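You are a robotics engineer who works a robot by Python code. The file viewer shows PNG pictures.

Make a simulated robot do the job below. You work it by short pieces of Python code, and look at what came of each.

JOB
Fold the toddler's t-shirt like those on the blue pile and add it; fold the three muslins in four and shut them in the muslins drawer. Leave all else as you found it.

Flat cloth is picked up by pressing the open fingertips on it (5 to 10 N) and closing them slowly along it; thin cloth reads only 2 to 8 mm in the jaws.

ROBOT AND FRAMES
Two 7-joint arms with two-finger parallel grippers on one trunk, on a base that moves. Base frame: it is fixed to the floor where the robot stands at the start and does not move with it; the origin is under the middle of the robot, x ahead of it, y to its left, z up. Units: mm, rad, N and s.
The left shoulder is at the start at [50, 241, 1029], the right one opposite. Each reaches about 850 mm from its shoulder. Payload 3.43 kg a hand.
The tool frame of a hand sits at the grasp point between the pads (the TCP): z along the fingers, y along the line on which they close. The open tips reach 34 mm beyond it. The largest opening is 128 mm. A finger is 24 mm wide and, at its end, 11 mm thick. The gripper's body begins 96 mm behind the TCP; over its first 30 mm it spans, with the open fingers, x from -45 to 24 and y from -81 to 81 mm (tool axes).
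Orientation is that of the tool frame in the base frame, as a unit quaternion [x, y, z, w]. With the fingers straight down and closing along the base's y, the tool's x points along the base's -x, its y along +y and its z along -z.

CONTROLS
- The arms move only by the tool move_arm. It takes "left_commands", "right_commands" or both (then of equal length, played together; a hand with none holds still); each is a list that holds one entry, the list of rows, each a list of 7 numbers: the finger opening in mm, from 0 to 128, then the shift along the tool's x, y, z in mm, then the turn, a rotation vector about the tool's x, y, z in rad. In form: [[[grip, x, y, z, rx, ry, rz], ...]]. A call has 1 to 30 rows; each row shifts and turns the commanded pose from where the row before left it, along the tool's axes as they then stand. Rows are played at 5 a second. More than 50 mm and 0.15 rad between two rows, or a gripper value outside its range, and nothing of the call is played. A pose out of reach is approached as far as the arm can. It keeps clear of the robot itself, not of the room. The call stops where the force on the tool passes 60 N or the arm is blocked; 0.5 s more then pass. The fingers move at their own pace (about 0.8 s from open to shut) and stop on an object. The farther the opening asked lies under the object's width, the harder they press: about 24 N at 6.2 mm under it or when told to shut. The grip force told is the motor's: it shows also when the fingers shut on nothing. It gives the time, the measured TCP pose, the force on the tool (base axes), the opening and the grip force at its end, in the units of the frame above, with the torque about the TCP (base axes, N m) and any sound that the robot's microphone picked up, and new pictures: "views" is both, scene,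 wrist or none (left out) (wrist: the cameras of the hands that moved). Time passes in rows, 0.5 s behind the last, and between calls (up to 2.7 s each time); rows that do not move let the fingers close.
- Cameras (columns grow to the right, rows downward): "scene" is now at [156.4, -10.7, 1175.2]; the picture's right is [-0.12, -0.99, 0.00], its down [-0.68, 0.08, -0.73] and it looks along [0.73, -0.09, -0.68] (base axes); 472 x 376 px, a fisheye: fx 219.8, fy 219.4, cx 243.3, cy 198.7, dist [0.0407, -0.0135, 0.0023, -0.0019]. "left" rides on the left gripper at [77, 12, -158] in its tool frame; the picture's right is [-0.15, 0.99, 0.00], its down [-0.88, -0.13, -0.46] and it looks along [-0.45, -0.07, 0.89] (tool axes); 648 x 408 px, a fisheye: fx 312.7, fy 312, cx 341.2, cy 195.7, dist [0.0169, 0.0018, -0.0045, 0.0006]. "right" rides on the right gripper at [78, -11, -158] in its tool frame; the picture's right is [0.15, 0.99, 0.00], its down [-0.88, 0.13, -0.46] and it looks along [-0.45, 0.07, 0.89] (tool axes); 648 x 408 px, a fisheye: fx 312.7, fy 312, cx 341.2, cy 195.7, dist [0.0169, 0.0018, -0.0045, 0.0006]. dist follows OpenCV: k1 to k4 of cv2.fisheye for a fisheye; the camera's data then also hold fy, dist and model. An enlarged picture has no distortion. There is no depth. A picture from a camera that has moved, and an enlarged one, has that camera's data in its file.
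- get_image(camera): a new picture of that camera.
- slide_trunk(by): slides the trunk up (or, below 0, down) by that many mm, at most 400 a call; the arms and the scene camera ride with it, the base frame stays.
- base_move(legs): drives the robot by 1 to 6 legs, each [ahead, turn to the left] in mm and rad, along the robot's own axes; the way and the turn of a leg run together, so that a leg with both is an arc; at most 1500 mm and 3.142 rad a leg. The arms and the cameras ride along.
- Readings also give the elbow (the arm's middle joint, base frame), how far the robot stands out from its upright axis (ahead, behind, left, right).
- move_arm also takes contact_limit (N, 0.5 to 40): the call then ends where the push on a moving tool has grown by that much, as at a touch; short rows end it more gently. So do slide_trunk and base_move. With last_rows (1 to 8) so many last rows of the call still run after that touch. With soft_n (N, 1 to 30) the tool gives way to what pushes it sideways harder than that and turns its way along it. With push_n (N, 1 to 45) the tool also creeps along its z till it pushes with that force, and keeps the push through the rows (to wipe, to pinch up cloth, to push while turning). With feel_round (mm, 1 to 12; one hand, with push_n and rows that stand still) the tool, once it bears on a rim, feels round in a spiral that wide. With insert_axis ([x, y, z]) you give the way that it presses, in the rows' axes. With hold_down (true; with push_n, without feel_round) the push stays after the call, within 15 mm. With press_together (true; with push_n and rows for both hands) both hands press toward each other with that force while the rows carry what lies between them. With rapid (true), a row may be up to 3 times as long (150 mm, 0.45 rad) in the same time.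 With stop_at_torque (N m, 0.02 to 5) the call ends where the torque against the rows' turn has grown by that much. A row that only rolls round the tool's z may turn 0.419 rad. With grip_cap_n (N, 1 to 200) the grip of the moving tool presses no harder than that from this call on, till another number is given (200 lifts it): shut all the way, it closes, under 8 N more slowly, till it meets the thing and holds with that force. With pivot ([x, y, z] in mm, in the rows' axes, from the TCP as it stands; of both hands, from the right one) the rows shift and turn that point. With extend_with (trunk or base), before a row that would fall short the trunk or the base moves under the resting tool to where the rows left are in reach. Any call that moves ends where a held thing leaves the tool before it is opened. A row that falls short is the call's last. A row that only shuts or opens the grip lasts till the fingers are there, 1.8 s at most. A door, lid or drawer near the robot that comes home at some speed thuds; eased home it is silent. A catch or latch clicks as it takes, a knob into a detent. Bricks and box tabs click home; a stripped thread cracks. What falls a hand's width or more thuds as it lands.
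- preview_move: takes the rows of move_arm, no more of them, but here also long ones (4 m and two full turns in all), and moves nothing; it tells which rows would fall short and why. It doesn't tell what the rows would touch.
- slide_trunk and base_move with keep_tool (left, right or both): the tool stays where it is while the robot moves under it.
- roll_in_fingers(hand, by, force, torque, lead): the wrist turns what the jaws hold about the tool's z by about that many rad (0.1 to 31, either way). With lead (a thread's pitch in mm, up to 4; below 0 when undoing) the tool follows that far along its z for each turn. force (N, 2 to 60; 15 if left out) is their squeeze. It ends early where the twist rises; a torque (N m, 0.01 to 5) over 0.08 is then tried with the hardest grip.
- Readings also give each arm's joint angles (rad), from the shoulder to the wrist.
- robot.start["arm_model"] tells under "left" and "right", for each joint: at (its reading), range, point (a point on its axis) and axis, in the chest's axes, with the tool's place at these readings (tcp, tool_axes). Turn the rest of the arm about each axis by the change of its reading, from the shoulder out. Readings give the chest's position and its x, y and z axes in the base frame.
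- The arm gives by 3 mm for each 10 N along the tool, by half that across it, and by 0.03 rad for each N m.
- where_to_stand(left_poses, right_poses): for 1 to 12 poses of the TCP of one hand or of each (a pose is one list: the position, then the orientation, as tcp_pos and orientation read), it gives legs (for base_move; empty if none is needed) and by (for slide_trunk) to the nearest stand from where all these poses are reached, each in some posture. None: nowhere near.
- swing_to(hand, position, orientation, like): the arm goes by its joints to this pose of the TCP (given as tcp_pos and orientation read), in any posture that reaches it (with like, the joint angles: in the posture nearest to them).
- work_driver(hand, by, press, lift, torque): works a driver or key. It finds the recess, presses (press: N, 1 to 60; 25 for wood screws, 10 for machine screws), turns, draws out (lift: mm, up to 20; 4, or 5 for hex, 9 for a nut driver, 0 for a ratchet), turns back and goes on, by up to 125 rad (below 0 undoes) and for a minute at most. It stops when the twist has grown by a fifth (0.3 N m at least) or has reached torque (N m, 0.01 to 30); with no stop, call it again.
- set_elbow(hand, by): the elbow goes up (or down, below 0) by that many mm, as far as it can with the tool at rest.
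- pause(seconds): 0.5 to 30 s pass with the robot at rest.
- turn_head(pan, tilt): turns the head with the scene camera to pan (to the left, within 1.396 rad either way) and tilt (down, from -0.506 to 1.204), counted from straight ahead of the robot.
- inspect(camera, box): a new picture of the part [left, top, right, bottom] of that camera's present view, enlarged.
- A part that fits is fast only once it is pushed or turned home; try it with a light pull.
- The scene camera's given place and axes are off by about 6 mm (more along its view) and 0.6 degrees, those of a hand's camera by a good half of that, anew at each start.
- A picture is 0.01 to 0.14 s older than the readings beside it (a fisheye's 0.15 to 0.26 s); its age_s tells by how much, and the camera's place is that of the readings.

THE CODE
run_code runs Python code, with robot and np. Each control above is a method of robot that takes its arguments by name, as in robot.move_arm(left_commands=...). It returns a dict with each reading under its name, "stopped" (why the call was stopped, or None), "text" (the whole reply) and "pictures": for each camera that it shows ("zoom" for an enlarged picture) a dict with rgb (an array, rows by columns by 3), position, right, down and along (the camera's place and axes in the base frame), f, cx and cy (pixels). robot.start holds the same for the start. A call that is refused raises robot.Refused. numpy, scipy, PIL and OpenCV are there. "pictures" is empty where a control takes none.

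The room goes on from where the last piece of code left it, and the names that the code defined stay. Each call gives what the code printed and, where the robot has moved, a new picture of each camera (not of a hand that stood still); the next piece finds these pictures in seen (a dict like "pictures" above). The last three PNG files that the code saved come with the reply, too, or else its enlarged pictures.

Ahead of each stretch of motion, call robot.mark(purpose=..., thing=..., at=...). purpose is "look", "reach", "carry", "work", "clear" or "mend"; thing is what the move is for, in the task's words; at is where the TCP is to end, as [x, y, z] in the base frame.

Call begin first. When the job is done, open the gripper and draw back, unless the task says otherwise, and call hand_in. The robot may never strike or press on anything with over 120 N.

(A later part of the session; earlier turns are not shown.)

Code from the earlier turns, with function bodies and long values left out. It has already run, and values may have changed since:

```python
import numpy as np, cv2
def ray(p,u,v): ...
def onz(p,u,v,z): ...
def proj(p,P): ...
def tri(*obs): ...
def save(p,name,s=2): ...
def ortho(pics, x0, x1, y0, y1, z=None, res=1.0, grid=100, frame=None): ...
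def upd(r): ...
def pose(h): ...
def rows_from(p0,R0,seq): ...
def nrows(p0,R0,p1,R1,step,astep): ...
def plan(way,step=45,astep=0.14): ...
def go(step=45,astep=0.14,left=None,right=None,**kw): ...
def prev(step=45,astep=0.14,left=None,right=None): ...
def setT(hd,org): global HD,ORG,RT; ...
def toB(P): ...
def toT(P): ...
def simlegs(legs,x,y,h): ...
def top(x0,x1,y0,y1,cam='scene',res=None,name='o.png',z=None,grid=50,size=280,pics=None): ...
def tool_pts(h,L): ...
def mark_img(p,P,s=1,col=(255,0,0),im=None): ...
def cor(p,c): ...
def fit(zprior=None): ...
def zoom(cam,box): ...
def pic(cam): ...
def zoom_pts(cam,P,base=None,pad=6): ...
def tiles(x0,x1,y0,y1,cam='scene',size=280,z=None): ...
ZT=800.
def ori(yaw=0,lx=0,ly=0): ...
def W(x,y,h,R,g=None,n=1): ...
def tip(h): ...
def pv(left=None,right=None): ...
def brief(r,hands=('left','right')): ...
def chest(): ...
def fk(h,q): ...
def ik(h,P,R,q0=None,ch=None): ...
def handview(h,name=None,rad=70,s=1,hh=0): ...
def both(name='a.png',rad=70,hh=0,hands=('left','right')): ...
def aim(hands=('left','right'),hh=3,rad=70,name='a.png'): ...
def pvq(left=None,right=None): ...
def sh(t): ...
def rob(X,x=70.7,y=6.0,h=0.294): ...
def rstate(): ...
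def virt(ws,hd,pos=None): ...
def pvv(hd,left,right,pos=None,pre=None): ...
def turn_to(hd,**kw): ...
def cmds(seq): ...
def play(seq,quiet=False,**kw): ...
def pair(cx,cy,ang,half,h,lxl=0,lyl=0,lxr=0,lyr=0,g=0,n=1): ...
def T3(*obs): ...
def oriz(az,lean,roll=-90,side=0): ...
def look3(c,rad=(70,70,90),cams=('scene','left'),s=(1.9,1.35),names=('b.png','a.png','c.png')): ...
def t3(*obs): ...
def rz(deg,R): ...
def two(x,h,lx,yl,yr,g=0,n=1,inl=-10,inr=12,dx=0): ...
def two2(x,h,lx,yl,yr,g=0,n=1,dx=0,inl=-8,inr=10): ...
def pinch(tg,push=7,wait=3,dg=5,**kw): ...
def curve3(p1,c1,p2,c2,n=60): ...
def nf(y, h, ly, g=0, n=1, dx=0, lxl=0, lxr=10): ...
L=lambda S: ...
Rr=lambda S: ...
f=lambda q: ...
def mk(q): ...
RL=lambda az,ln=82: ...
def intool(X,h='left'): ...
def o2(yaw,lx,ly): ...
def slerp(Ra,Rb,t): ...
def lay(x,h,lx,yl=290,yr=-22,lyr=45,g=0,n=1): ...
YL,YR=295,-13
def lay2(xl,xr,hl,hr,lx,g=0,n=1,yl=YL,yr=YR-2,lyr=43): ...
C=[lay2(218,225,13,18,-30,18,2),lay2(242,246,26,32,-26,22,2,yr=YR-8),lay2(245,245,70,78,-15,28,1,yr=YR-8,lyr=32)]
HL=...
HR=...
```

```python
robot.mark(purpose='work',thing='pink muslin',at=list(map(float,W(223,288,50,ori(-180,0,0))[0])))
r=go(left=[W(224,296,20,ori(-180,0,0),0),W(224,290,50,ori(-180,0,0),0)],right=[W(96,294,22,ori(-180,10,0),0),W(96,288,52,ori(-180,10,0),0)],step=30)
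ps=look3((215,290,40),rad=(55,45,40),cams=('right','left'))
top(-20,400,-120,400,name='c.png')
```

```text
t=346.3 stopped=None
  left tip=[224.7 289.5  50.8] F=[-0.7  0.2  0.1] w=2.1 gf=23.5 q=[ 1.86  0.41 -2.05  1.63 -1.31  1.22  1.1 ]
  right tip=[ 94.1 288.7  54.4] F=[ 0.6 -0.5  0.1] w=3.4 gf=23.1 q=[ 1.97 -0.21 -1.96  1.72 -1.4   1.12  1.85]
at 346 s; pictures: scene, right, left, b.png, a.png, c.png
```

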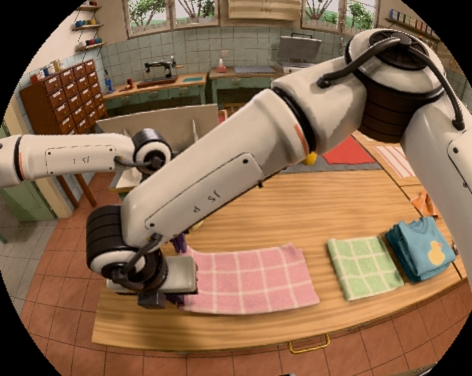

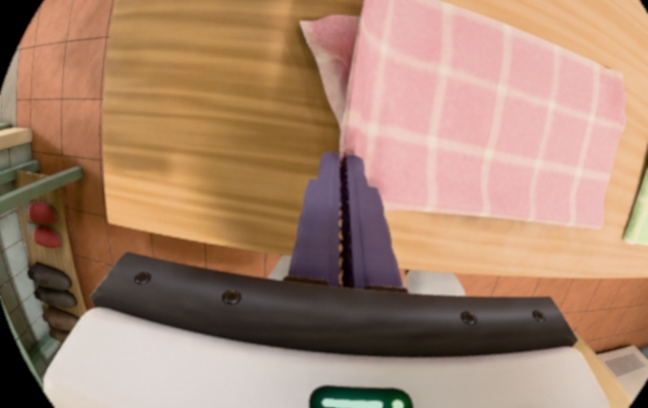

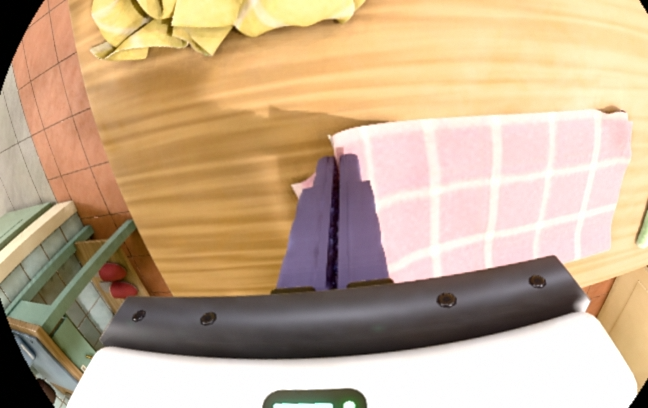

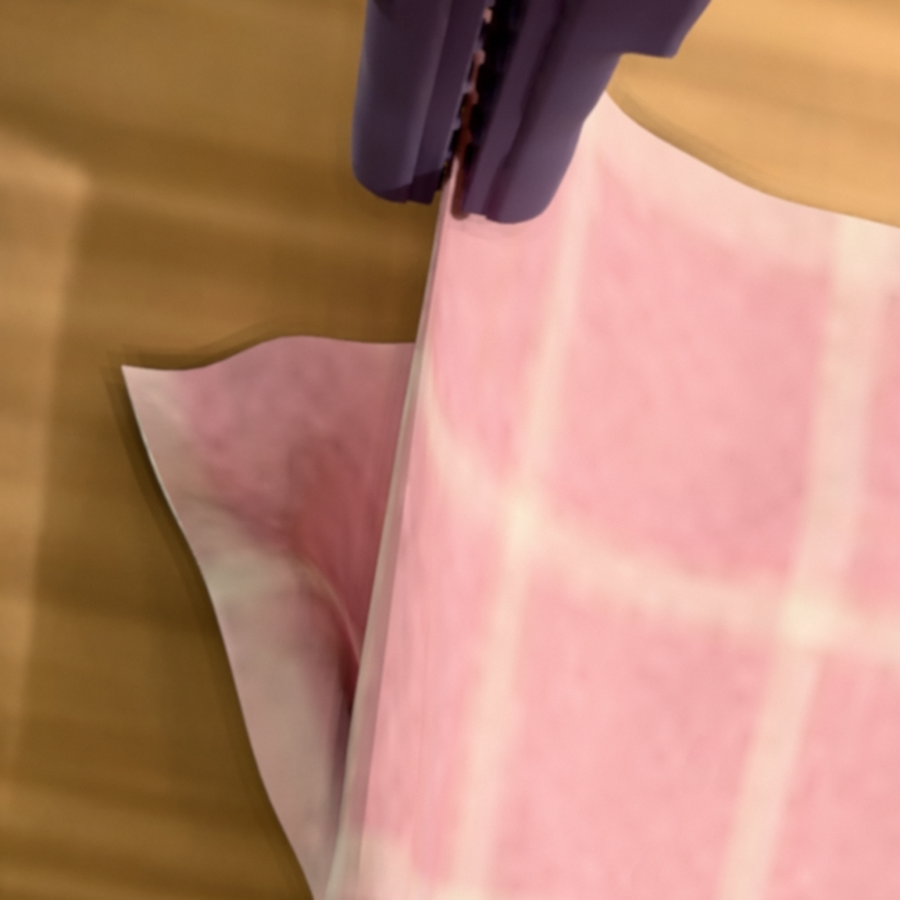

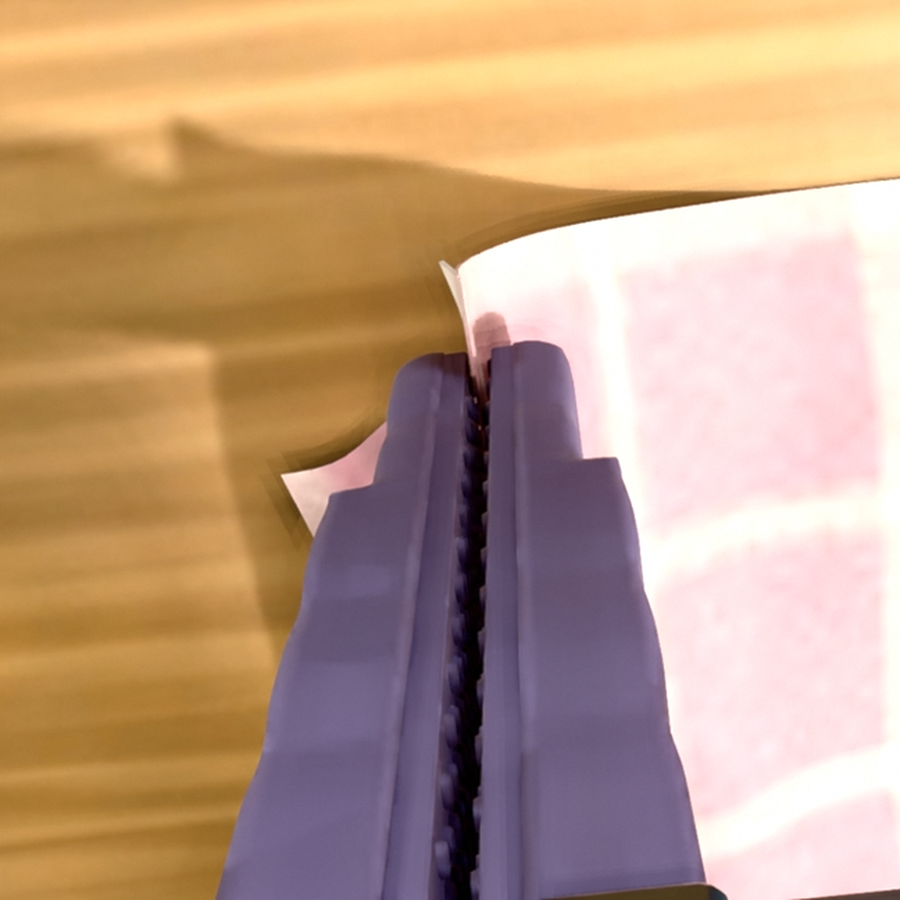

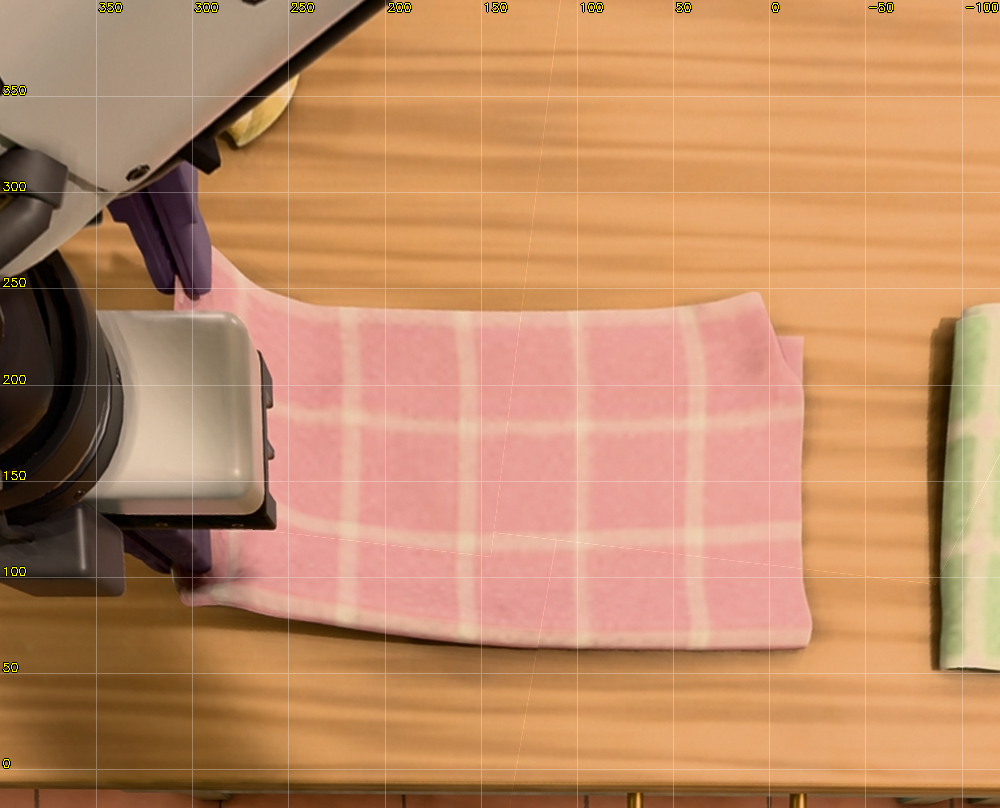

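```python
Rc,Lc=ps
print('lower corner',t3((Rc,122,366),(Lc,281,473)))
def on(p,uv,h):
    u,v=[(q+.5)/p['k']-.5 for q in uv]; return np.round(toT(onz(p,u,v,ZT+h))-[0,0,ZT],1)
for uv in ((290,337),(412,343),(205,580),(260,780)): print(uv,[on(Rc,uv,h).tolist() for h in (2,10,25)])
print('top corner',[on(Lc,(440,262),h) for h in (55,65)])
top(60,300,180,400,cam='right',name='a.png',res=0.3)
top(60,300,180,400,cam='left',name='b.png',res=0.3)
```

```text
lower corner (array([198.8, 335.7,   4.1]), array([0.1, 0.1]))
(290, 337) [[207.8, 308.9, 2.0], [205.5, 308.7, 10.0], [201.3, 308.2, 25.0]]
(412, 343) [[210.1, 288.7, 2.0], [207.8, 289.1, 10.0], [203.4, 289.9, 25.0]]
(205, 580) [[169.1, 318.4, 2.0], [168.1, 317.8, 10.0], [166.1, 316.9, 25.0]]
(260, 780) [[137.7, 304.6, 2.0], [137.7, 304.5, 10.0], [137.6, 304.3, 25.0]]
top corner [array([250.4, 292.9,  55. ]), array([253.2, 292. ,  65. ])]
at 346 s; pictures: a.png, b.png
```

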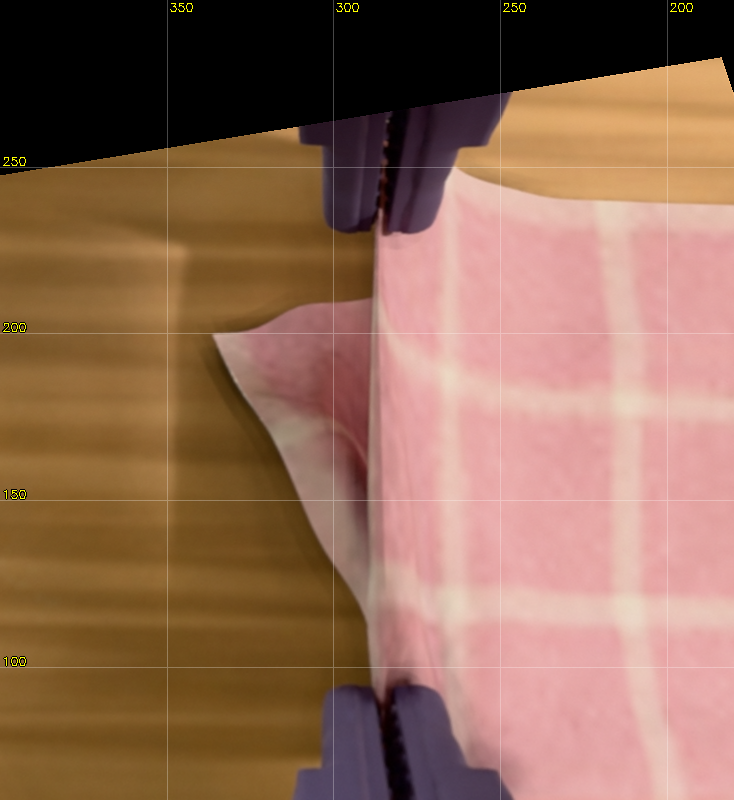

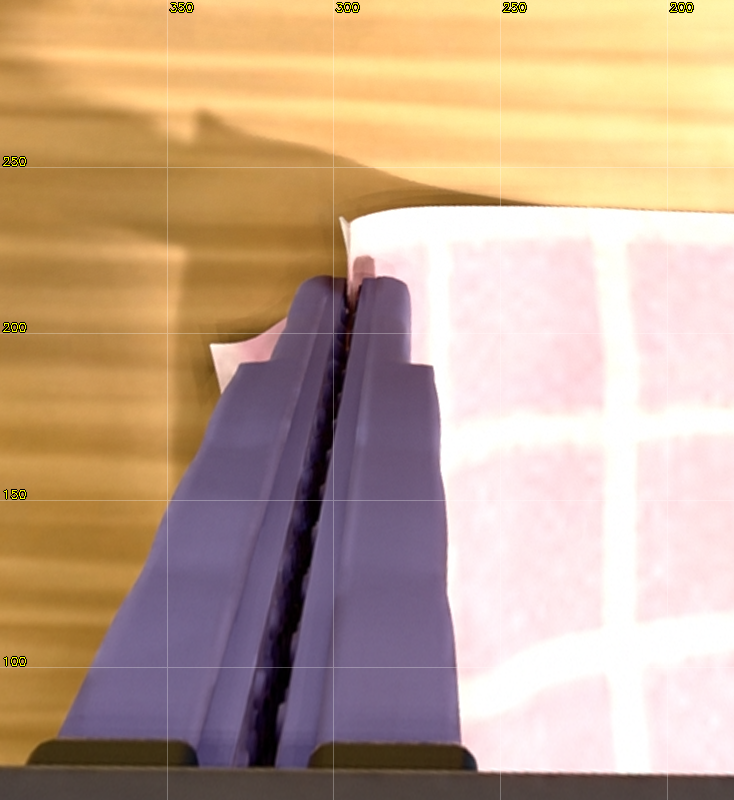

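```python
robot.mark(purpose='mend',thing='pink muslin',at=list(map(float,W(205,322,25,ori(-180,0,-3))[0])))
LW=[W(222,311,14,ori(-180,0,-14),0),W(222,314,13,ori(-180,0,-14),18,2),W(220,336,26,ori(-180,0,-8),26,2),W(208,326,42,ori(-180,0,-3),46,2)]
RW=[W(97,311,9,ori(-180,10,-2),0)]*4
r=go(left=LW,right=RW,step=25)
top(60,300,180,400,cam='right',name='a.png',res=0.3)
top(60,300,180,400,cam='left',name='b.png',res=0.3)
```

```text
t=349.2 stopped=None
  left tip=[206.9 323.8  41.2] F=[0.  0.3 0. ] w=46.0 gf=0.0 q=[ 1.85  0.58 -2.06  1.78 -1.38  1.15  1.09]
  right tip=[ 96. 310.   9.] F=[0.5 0.1 0.7] w=3.4 gf=23.9 q=[ 1.5  -0.22 -1.76  1.57 -1.8   1.47  1.83]
at 349 s; pictures: scene, right, left, a.png, b.png
```

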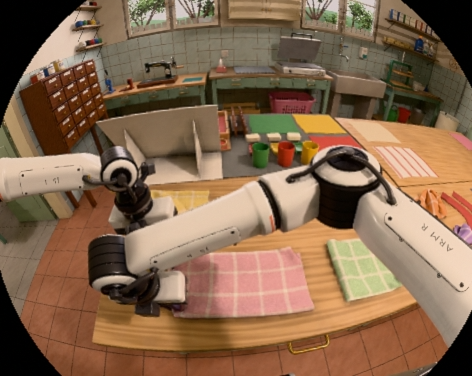

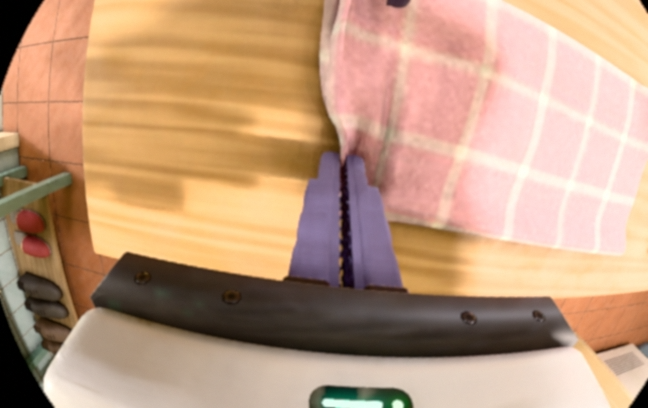

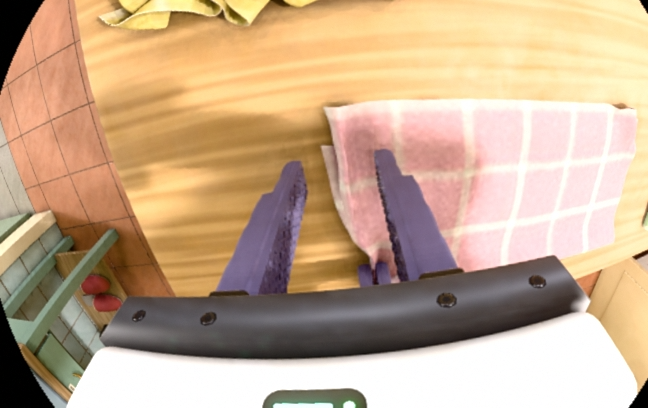

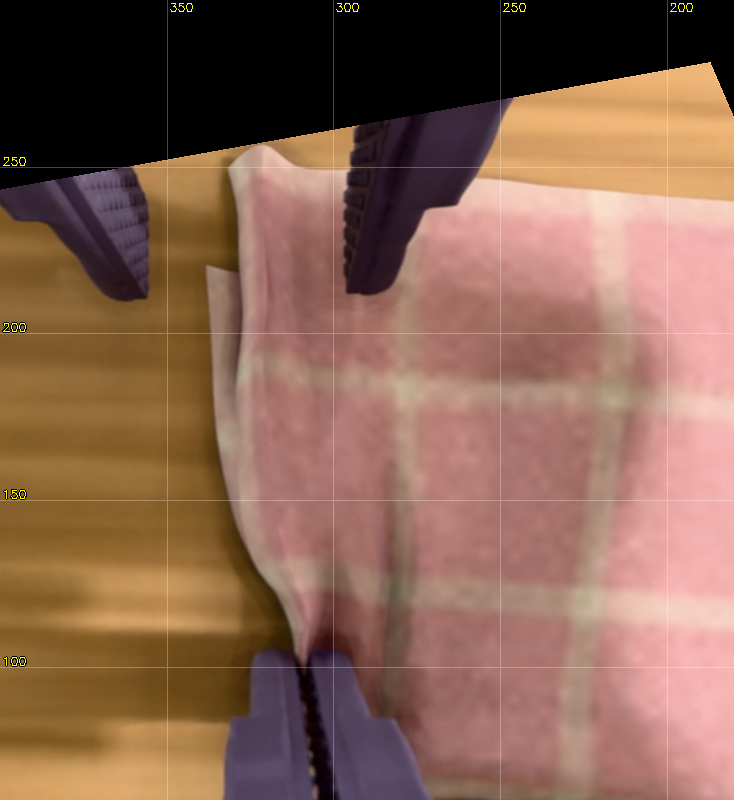

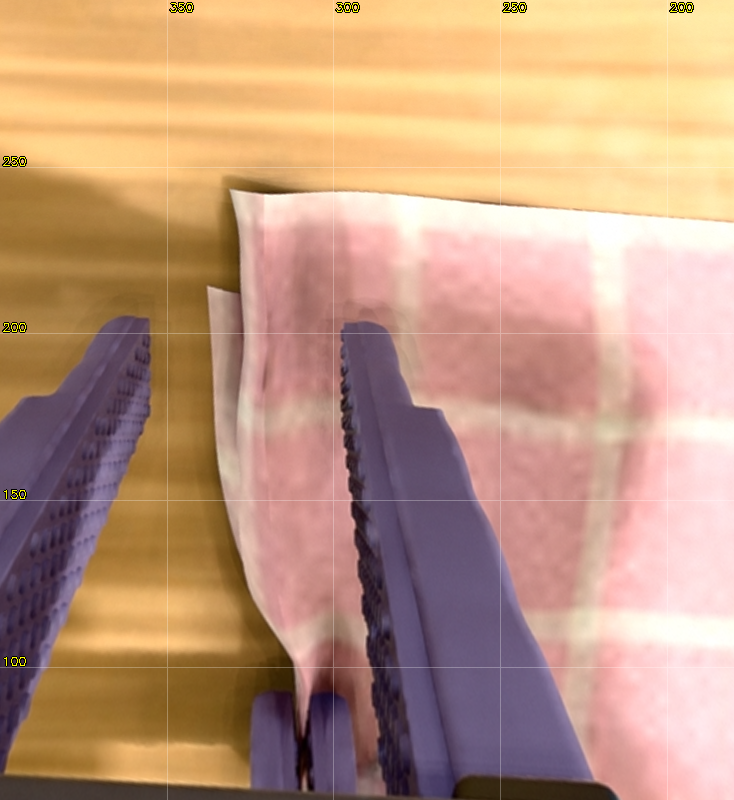

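```python
ps=look3((110,310,12),rad=(60,40,15),cams=('scene','left','right'))
```

```text
at 349 s; pictures: b.png, a.png, c.png
```

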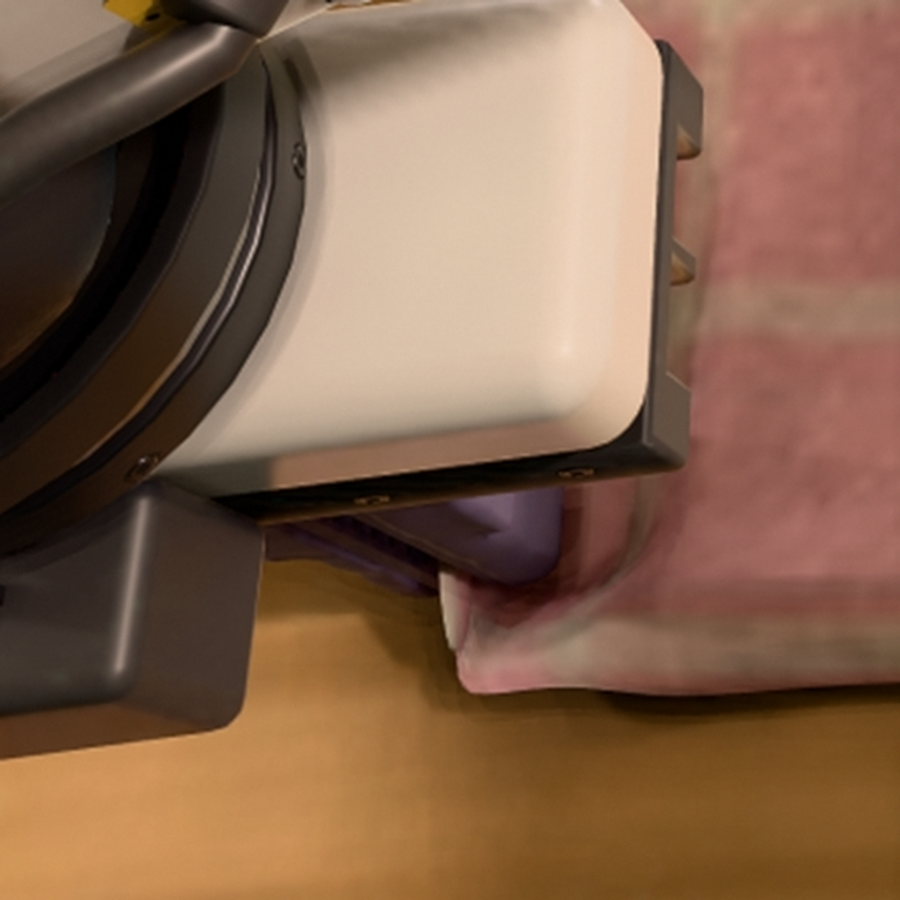

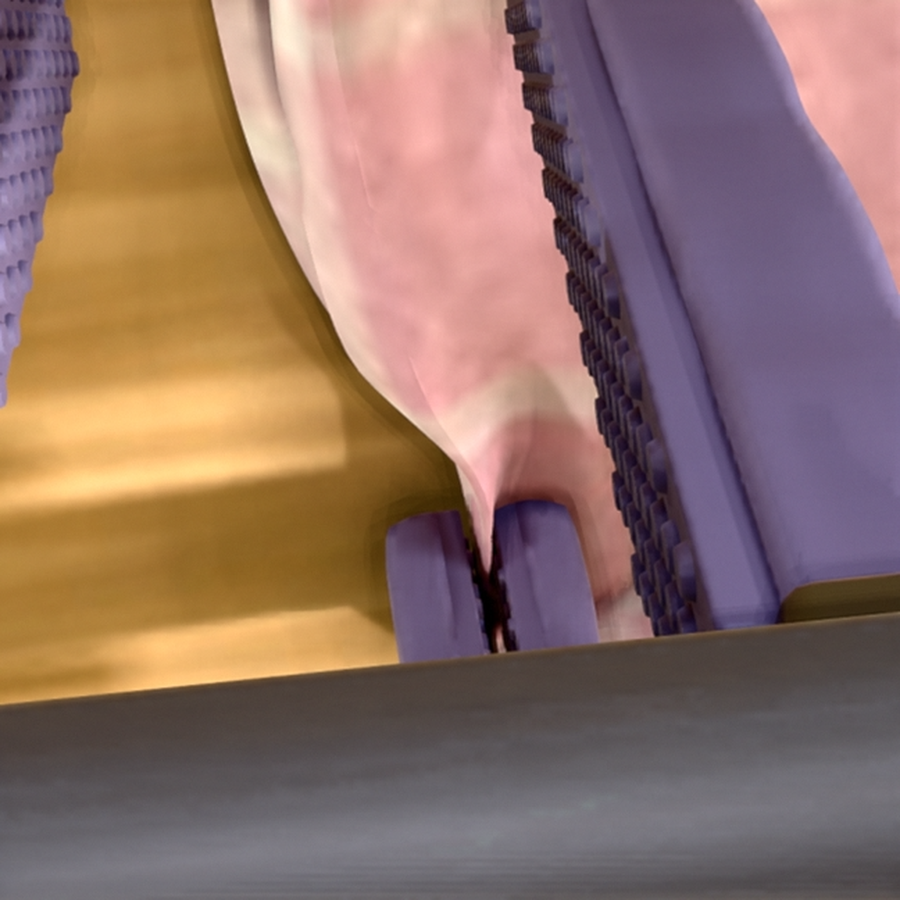

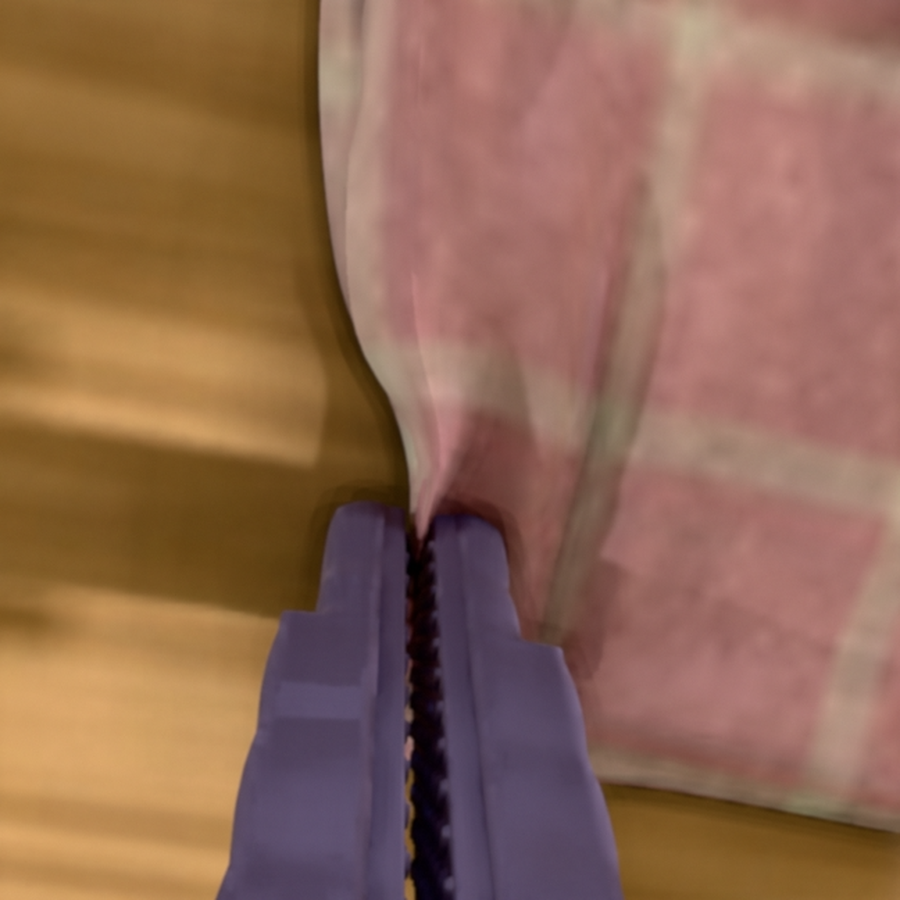

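```python
Rl=ori(-180,-6,-4)
print(sh(pvq(left=[W(201,322,20,Rl,46),W(201,322,2,Rl,46)])))
r=pinch({'left':(201,322,7,Rl)},push=8)
ps=look3((205,320,15),rad=(55,45,25),cams=('right','left'))
```

```text
every row is in reach
t=353.3 stopped=stopped in row 12 (left hand): the held thing left the tool; the commanded pose is now the measured one
  left tip=[201.5 322.6   3.6] F=[-1.6  0.1  2.2] w=11.2 gf=0.5 q=[ 1.74  0.54 -2.05  1.64 -1.3   1.17  0.97]
t=355.3 stopped=None
  left tip=[202.2 321.9   2.1] F=[-0.6  0.1  8.9] w=3.0 gf=24.2 q=[ 1.73  0.54 -2.05  1.63 -1.3   1.17  0.97]
at 355 s; pictures: scene, left, b.png, a.png
```

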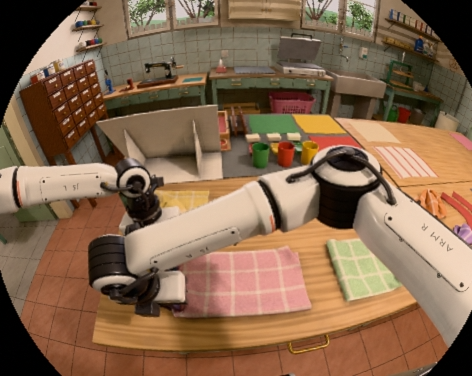

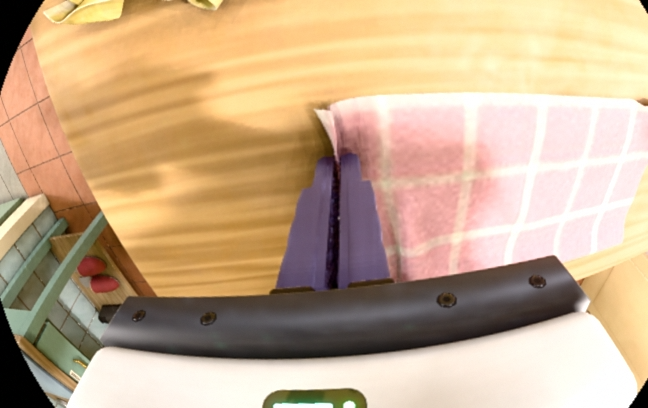

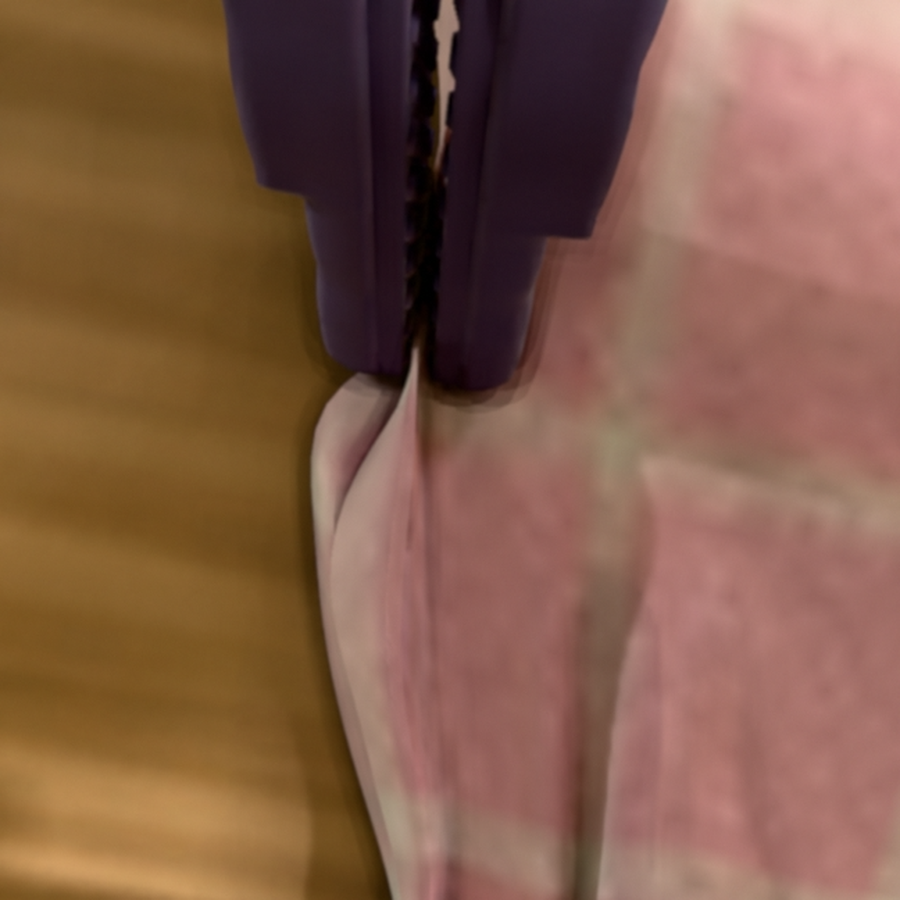

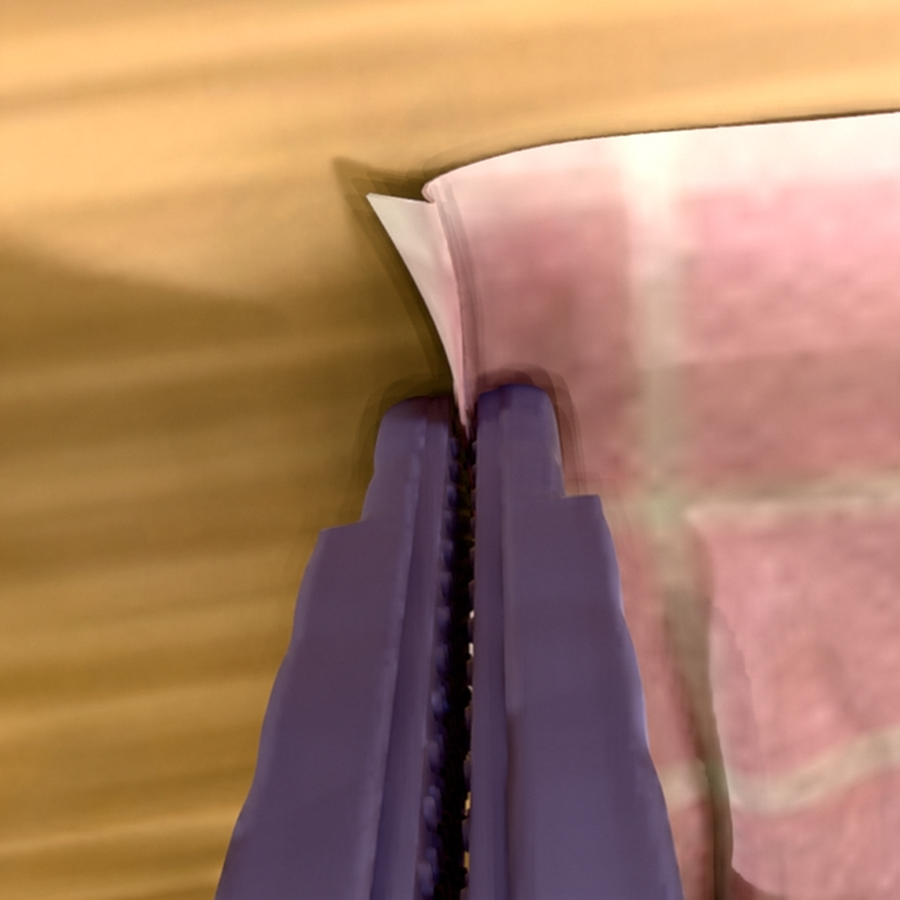

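```python
robot.mark(purpose='work',thing='pink muslin',at=list(map(float,W(202,310,45,Rl)[0])))
r=go(left=[W(202,321,18,ori(-180,-6,0),0),W(202,312,42,ori(-180,-6,0),0)],right=[W(97,313,22,ori(-180,10,0),0),W(97,305,44,ori(-180,10,0),0)],step=30)
ps=look3((200,312,30),rad=(55,45,35),cams=('right','left'))
```

```text
t=356.1 stopped=None
  left tip=[200.1 313.7  43.4] F=[-0.1  0.8  0.7] w=2.4 gf=24.0 q=[ 1.82  0.48 -2.03  1.65 -1.28  1.28  1.04]
  right tip=[ 98.4 305.6  41.9] F=[ 0.4  0.  -0.2] w=3.4 gf=24.0 q=[ 1.56 -0.17 -1.69  1.65 -1.76  1.5   1.84]
at 356 s; pictures: scene, right, left, b.png, a.png
```

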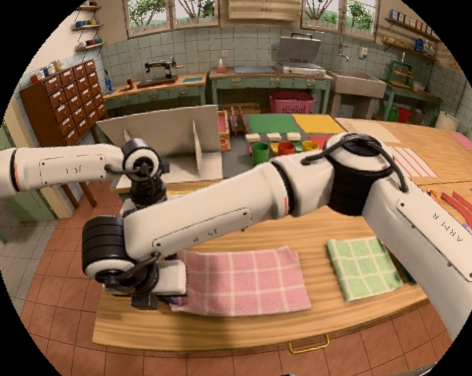

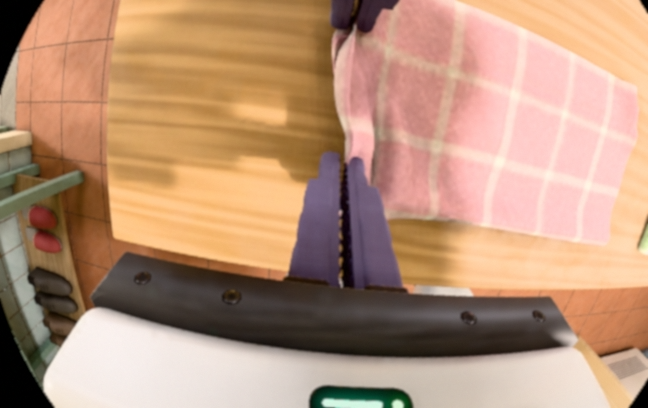

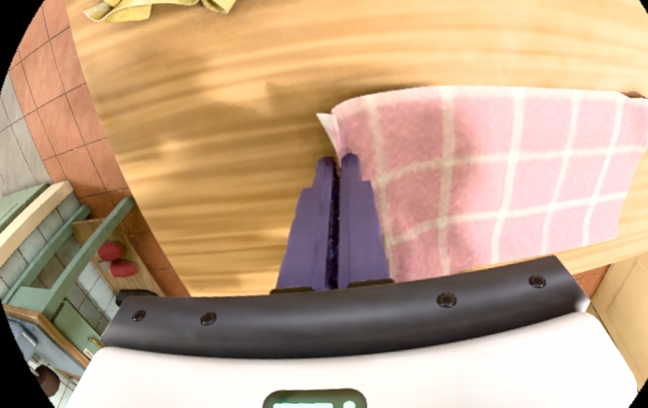

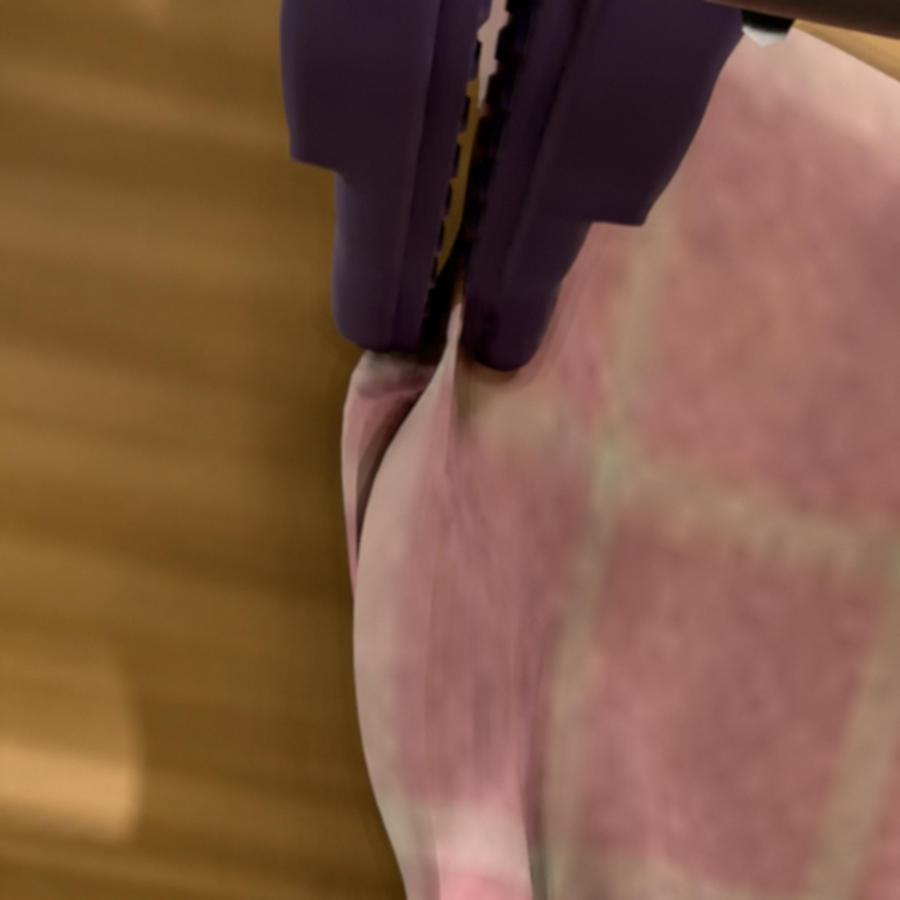

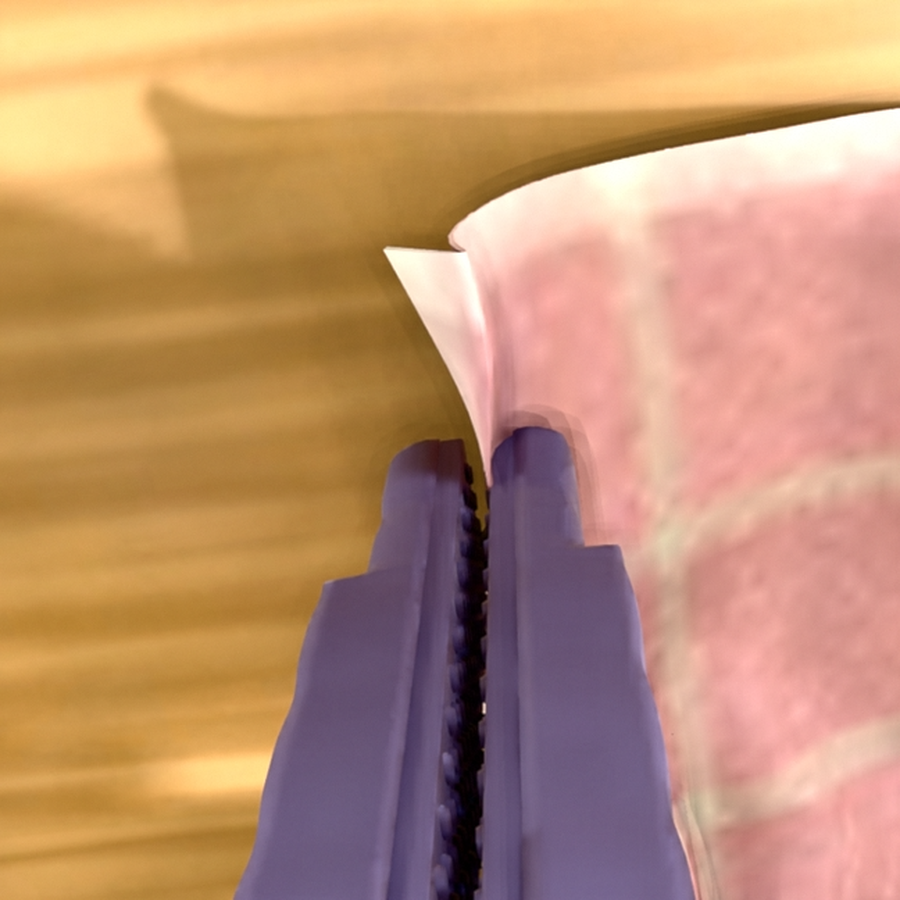

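```python
r=go(left=[W(202,290,85,ori(-180,-6,6),0)],right=[W(96,284,85,ori(-180,10,6),0)],step=30)
ps=look3((200,290,55),rad=(55,50,50),cams=('right','left'))
```

```text
t=357.0 stopped=None
  left tip=[201.9 287.7  86.4] F=[-0.3 -0.1 -0.2] w=2.4 gf=24.2 q=[ 1.88  0.34 -1.99  1.56 -1.21  1.42  1.1 ]
  right tip=[ 95.3 284.1  87.7] F=[-0.4  0.5  0.3] w=3.4 gf=24.3 q=[ 1.61  0.   -1.59  1.84 -1.74  1.48  1.87]
at 357 s; pictures: scene, right, left, b.png, a.png
```

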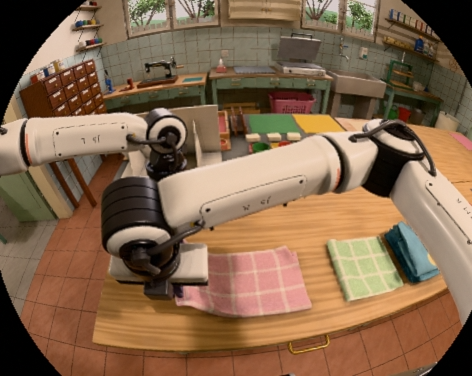

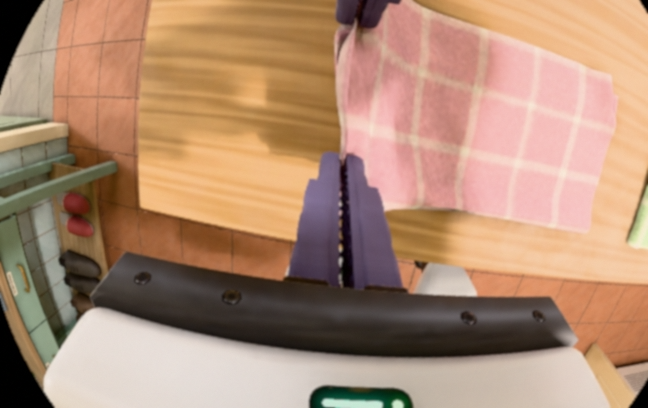

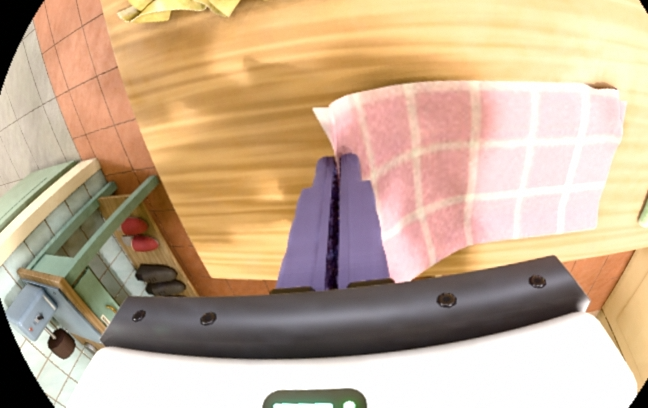

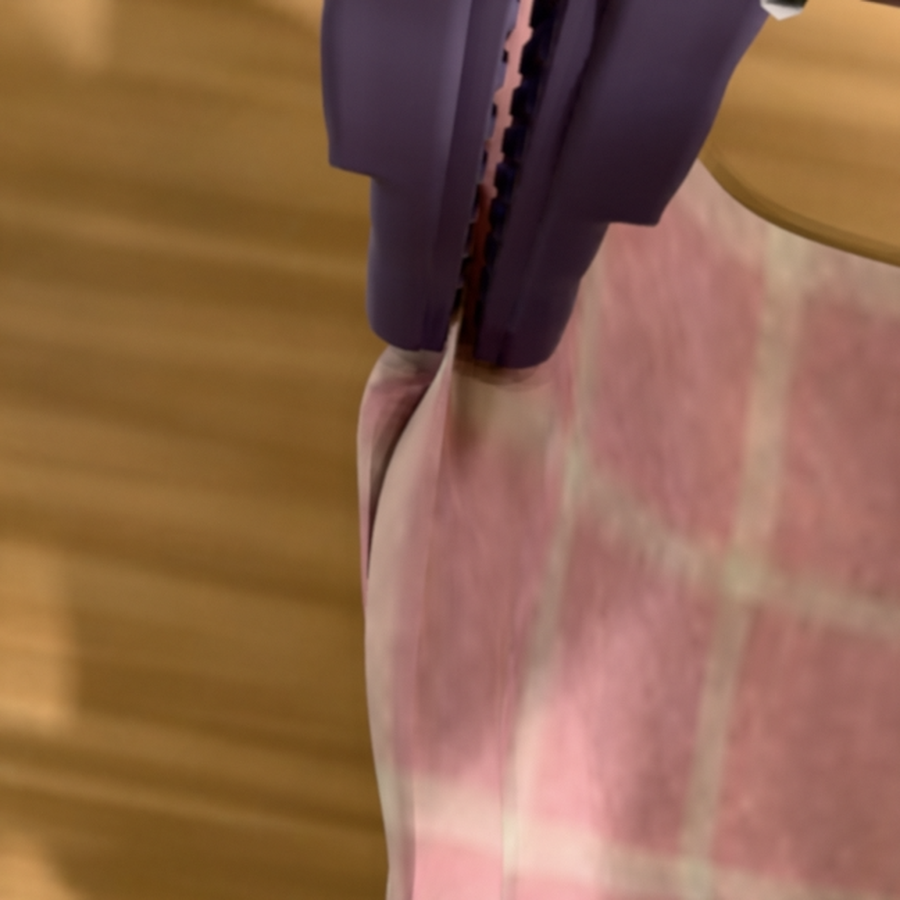

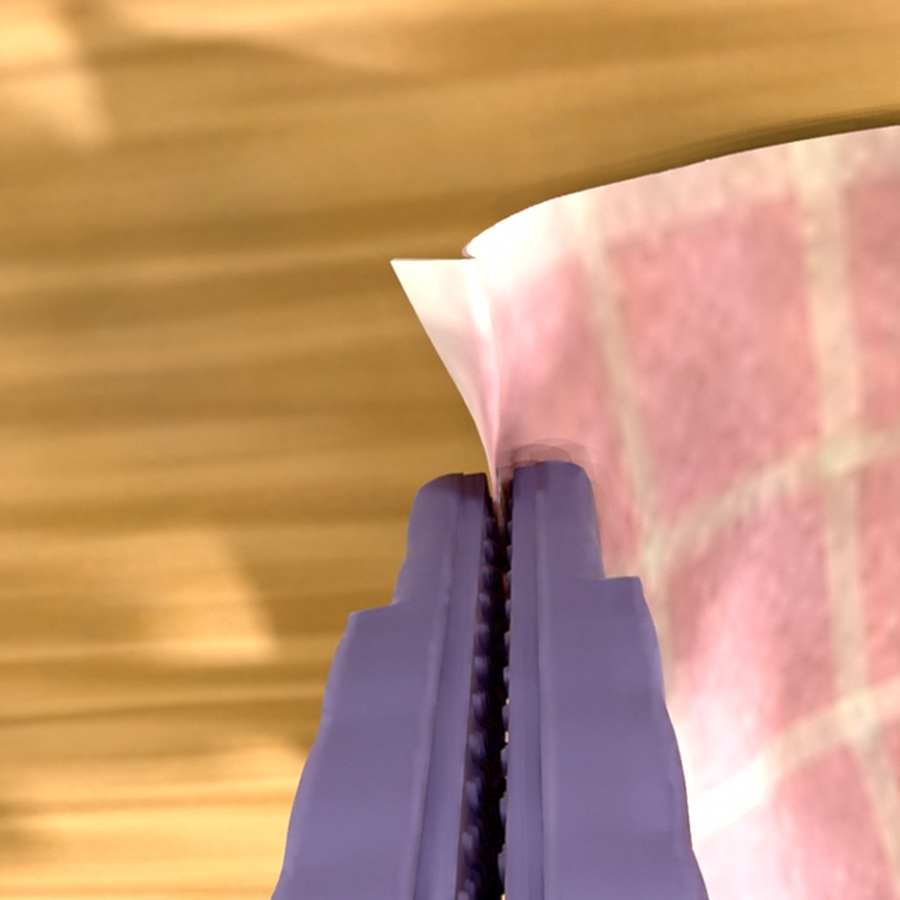

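```python
top(20,300,-100,300,cam='right',name='a.png',res=0.45)
top(20,300,-100,300,cam='scene',name='b.png',res=0.45)
def nf(y,h,ly,g=0,n=1,dx=0): return W(201+dx,y+2,h,ori(-180,-6,ly),g,n), W(95+dx,y-2,h+1,ori(-180,10,ly),g,n)
A=[nf(245,118,10,dx=-3),nf(195,130,10,dx=-6)]
B=[nf(130,114,14,dx=-8),nf(70,72,20,dx=-9),nf(35,36,24,dx=-9),nf(24,19,25,dx=-9)]
C=[nf(22,18,24,18,2,dx=-9),nf(-4,30,16,20,2,dx=-9),nf(-8,60,8,20,dx=-9)]
print(sh(pvq(left=L(A),right=Rr(A))))
for hd in (-16,-20,-24):
    pvv(hd,L(A[-1:]+B+C),Rr(A[-1:]+B+C))
```

```text
every row is in reach
-16 left hand would fall short: row 4, 5, 6, 7, 8, 9 (row 4: the arm would meet the robot's body; short by 11.0 mm and 0.017 rad; another posture of the arm reaches the last pose
-20 every row is in reach
-24 every row is in reach
at 357 s; pictures: scene, a.png, b.png
```

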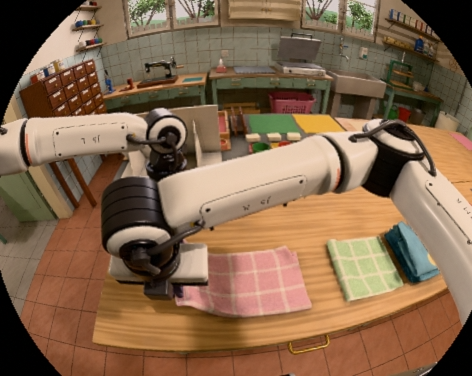

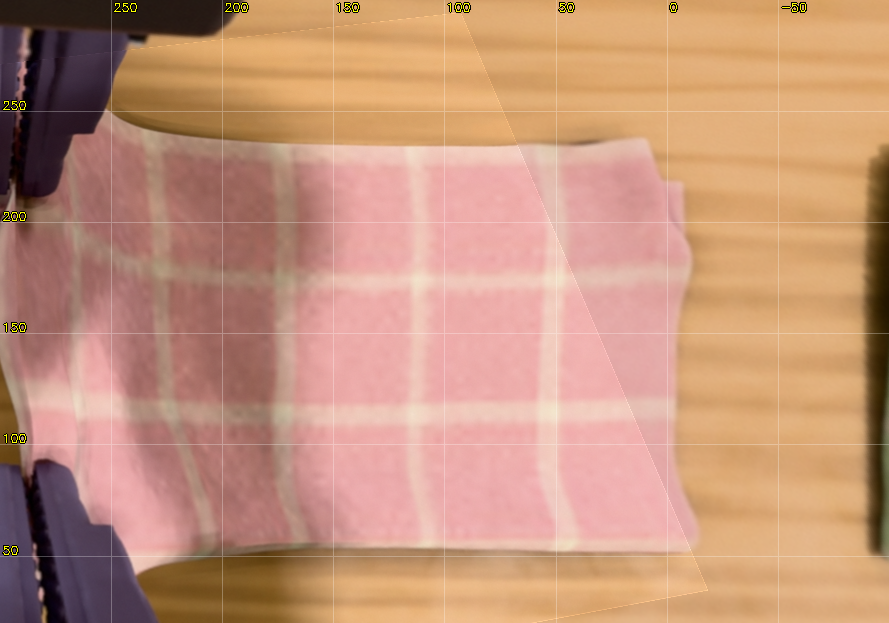

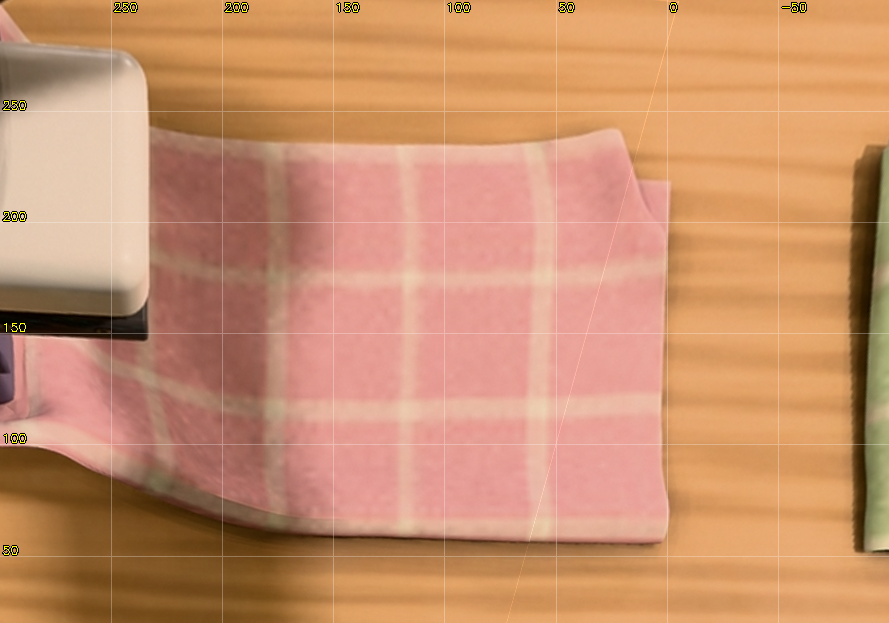

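```python
B=[nf(130,114,14,dx=-7),nf(72,72,18,dx=-7),nf(37,36,20,dx=-7),nf(26,17,18,dx=-7)]
D=[nf(26,8,12,dx=-7),nf(-36,8,12,dx=-7)]
C=[nf(-37,15,18,18,2,dx=-7),nf(-60,30,12,20,2,dx=-7),nf(-60,70,4,20,dx=-7)]
for hd in (-22,-25,-28):
    pvv(hd,L(A[-1:]+B+D+C),Rr(A[-1:]+B+D+C))
```

```text
-22 left hand would fall short: row 9, 10, 11 (row 9: the arm would meet the robot's body; short by 4.0 mm and 0.052 rad; another posture of the arm reaches the last pose
-25 every row is in reach
-28 every row is in reach
at 357 s; pictures: scene
```

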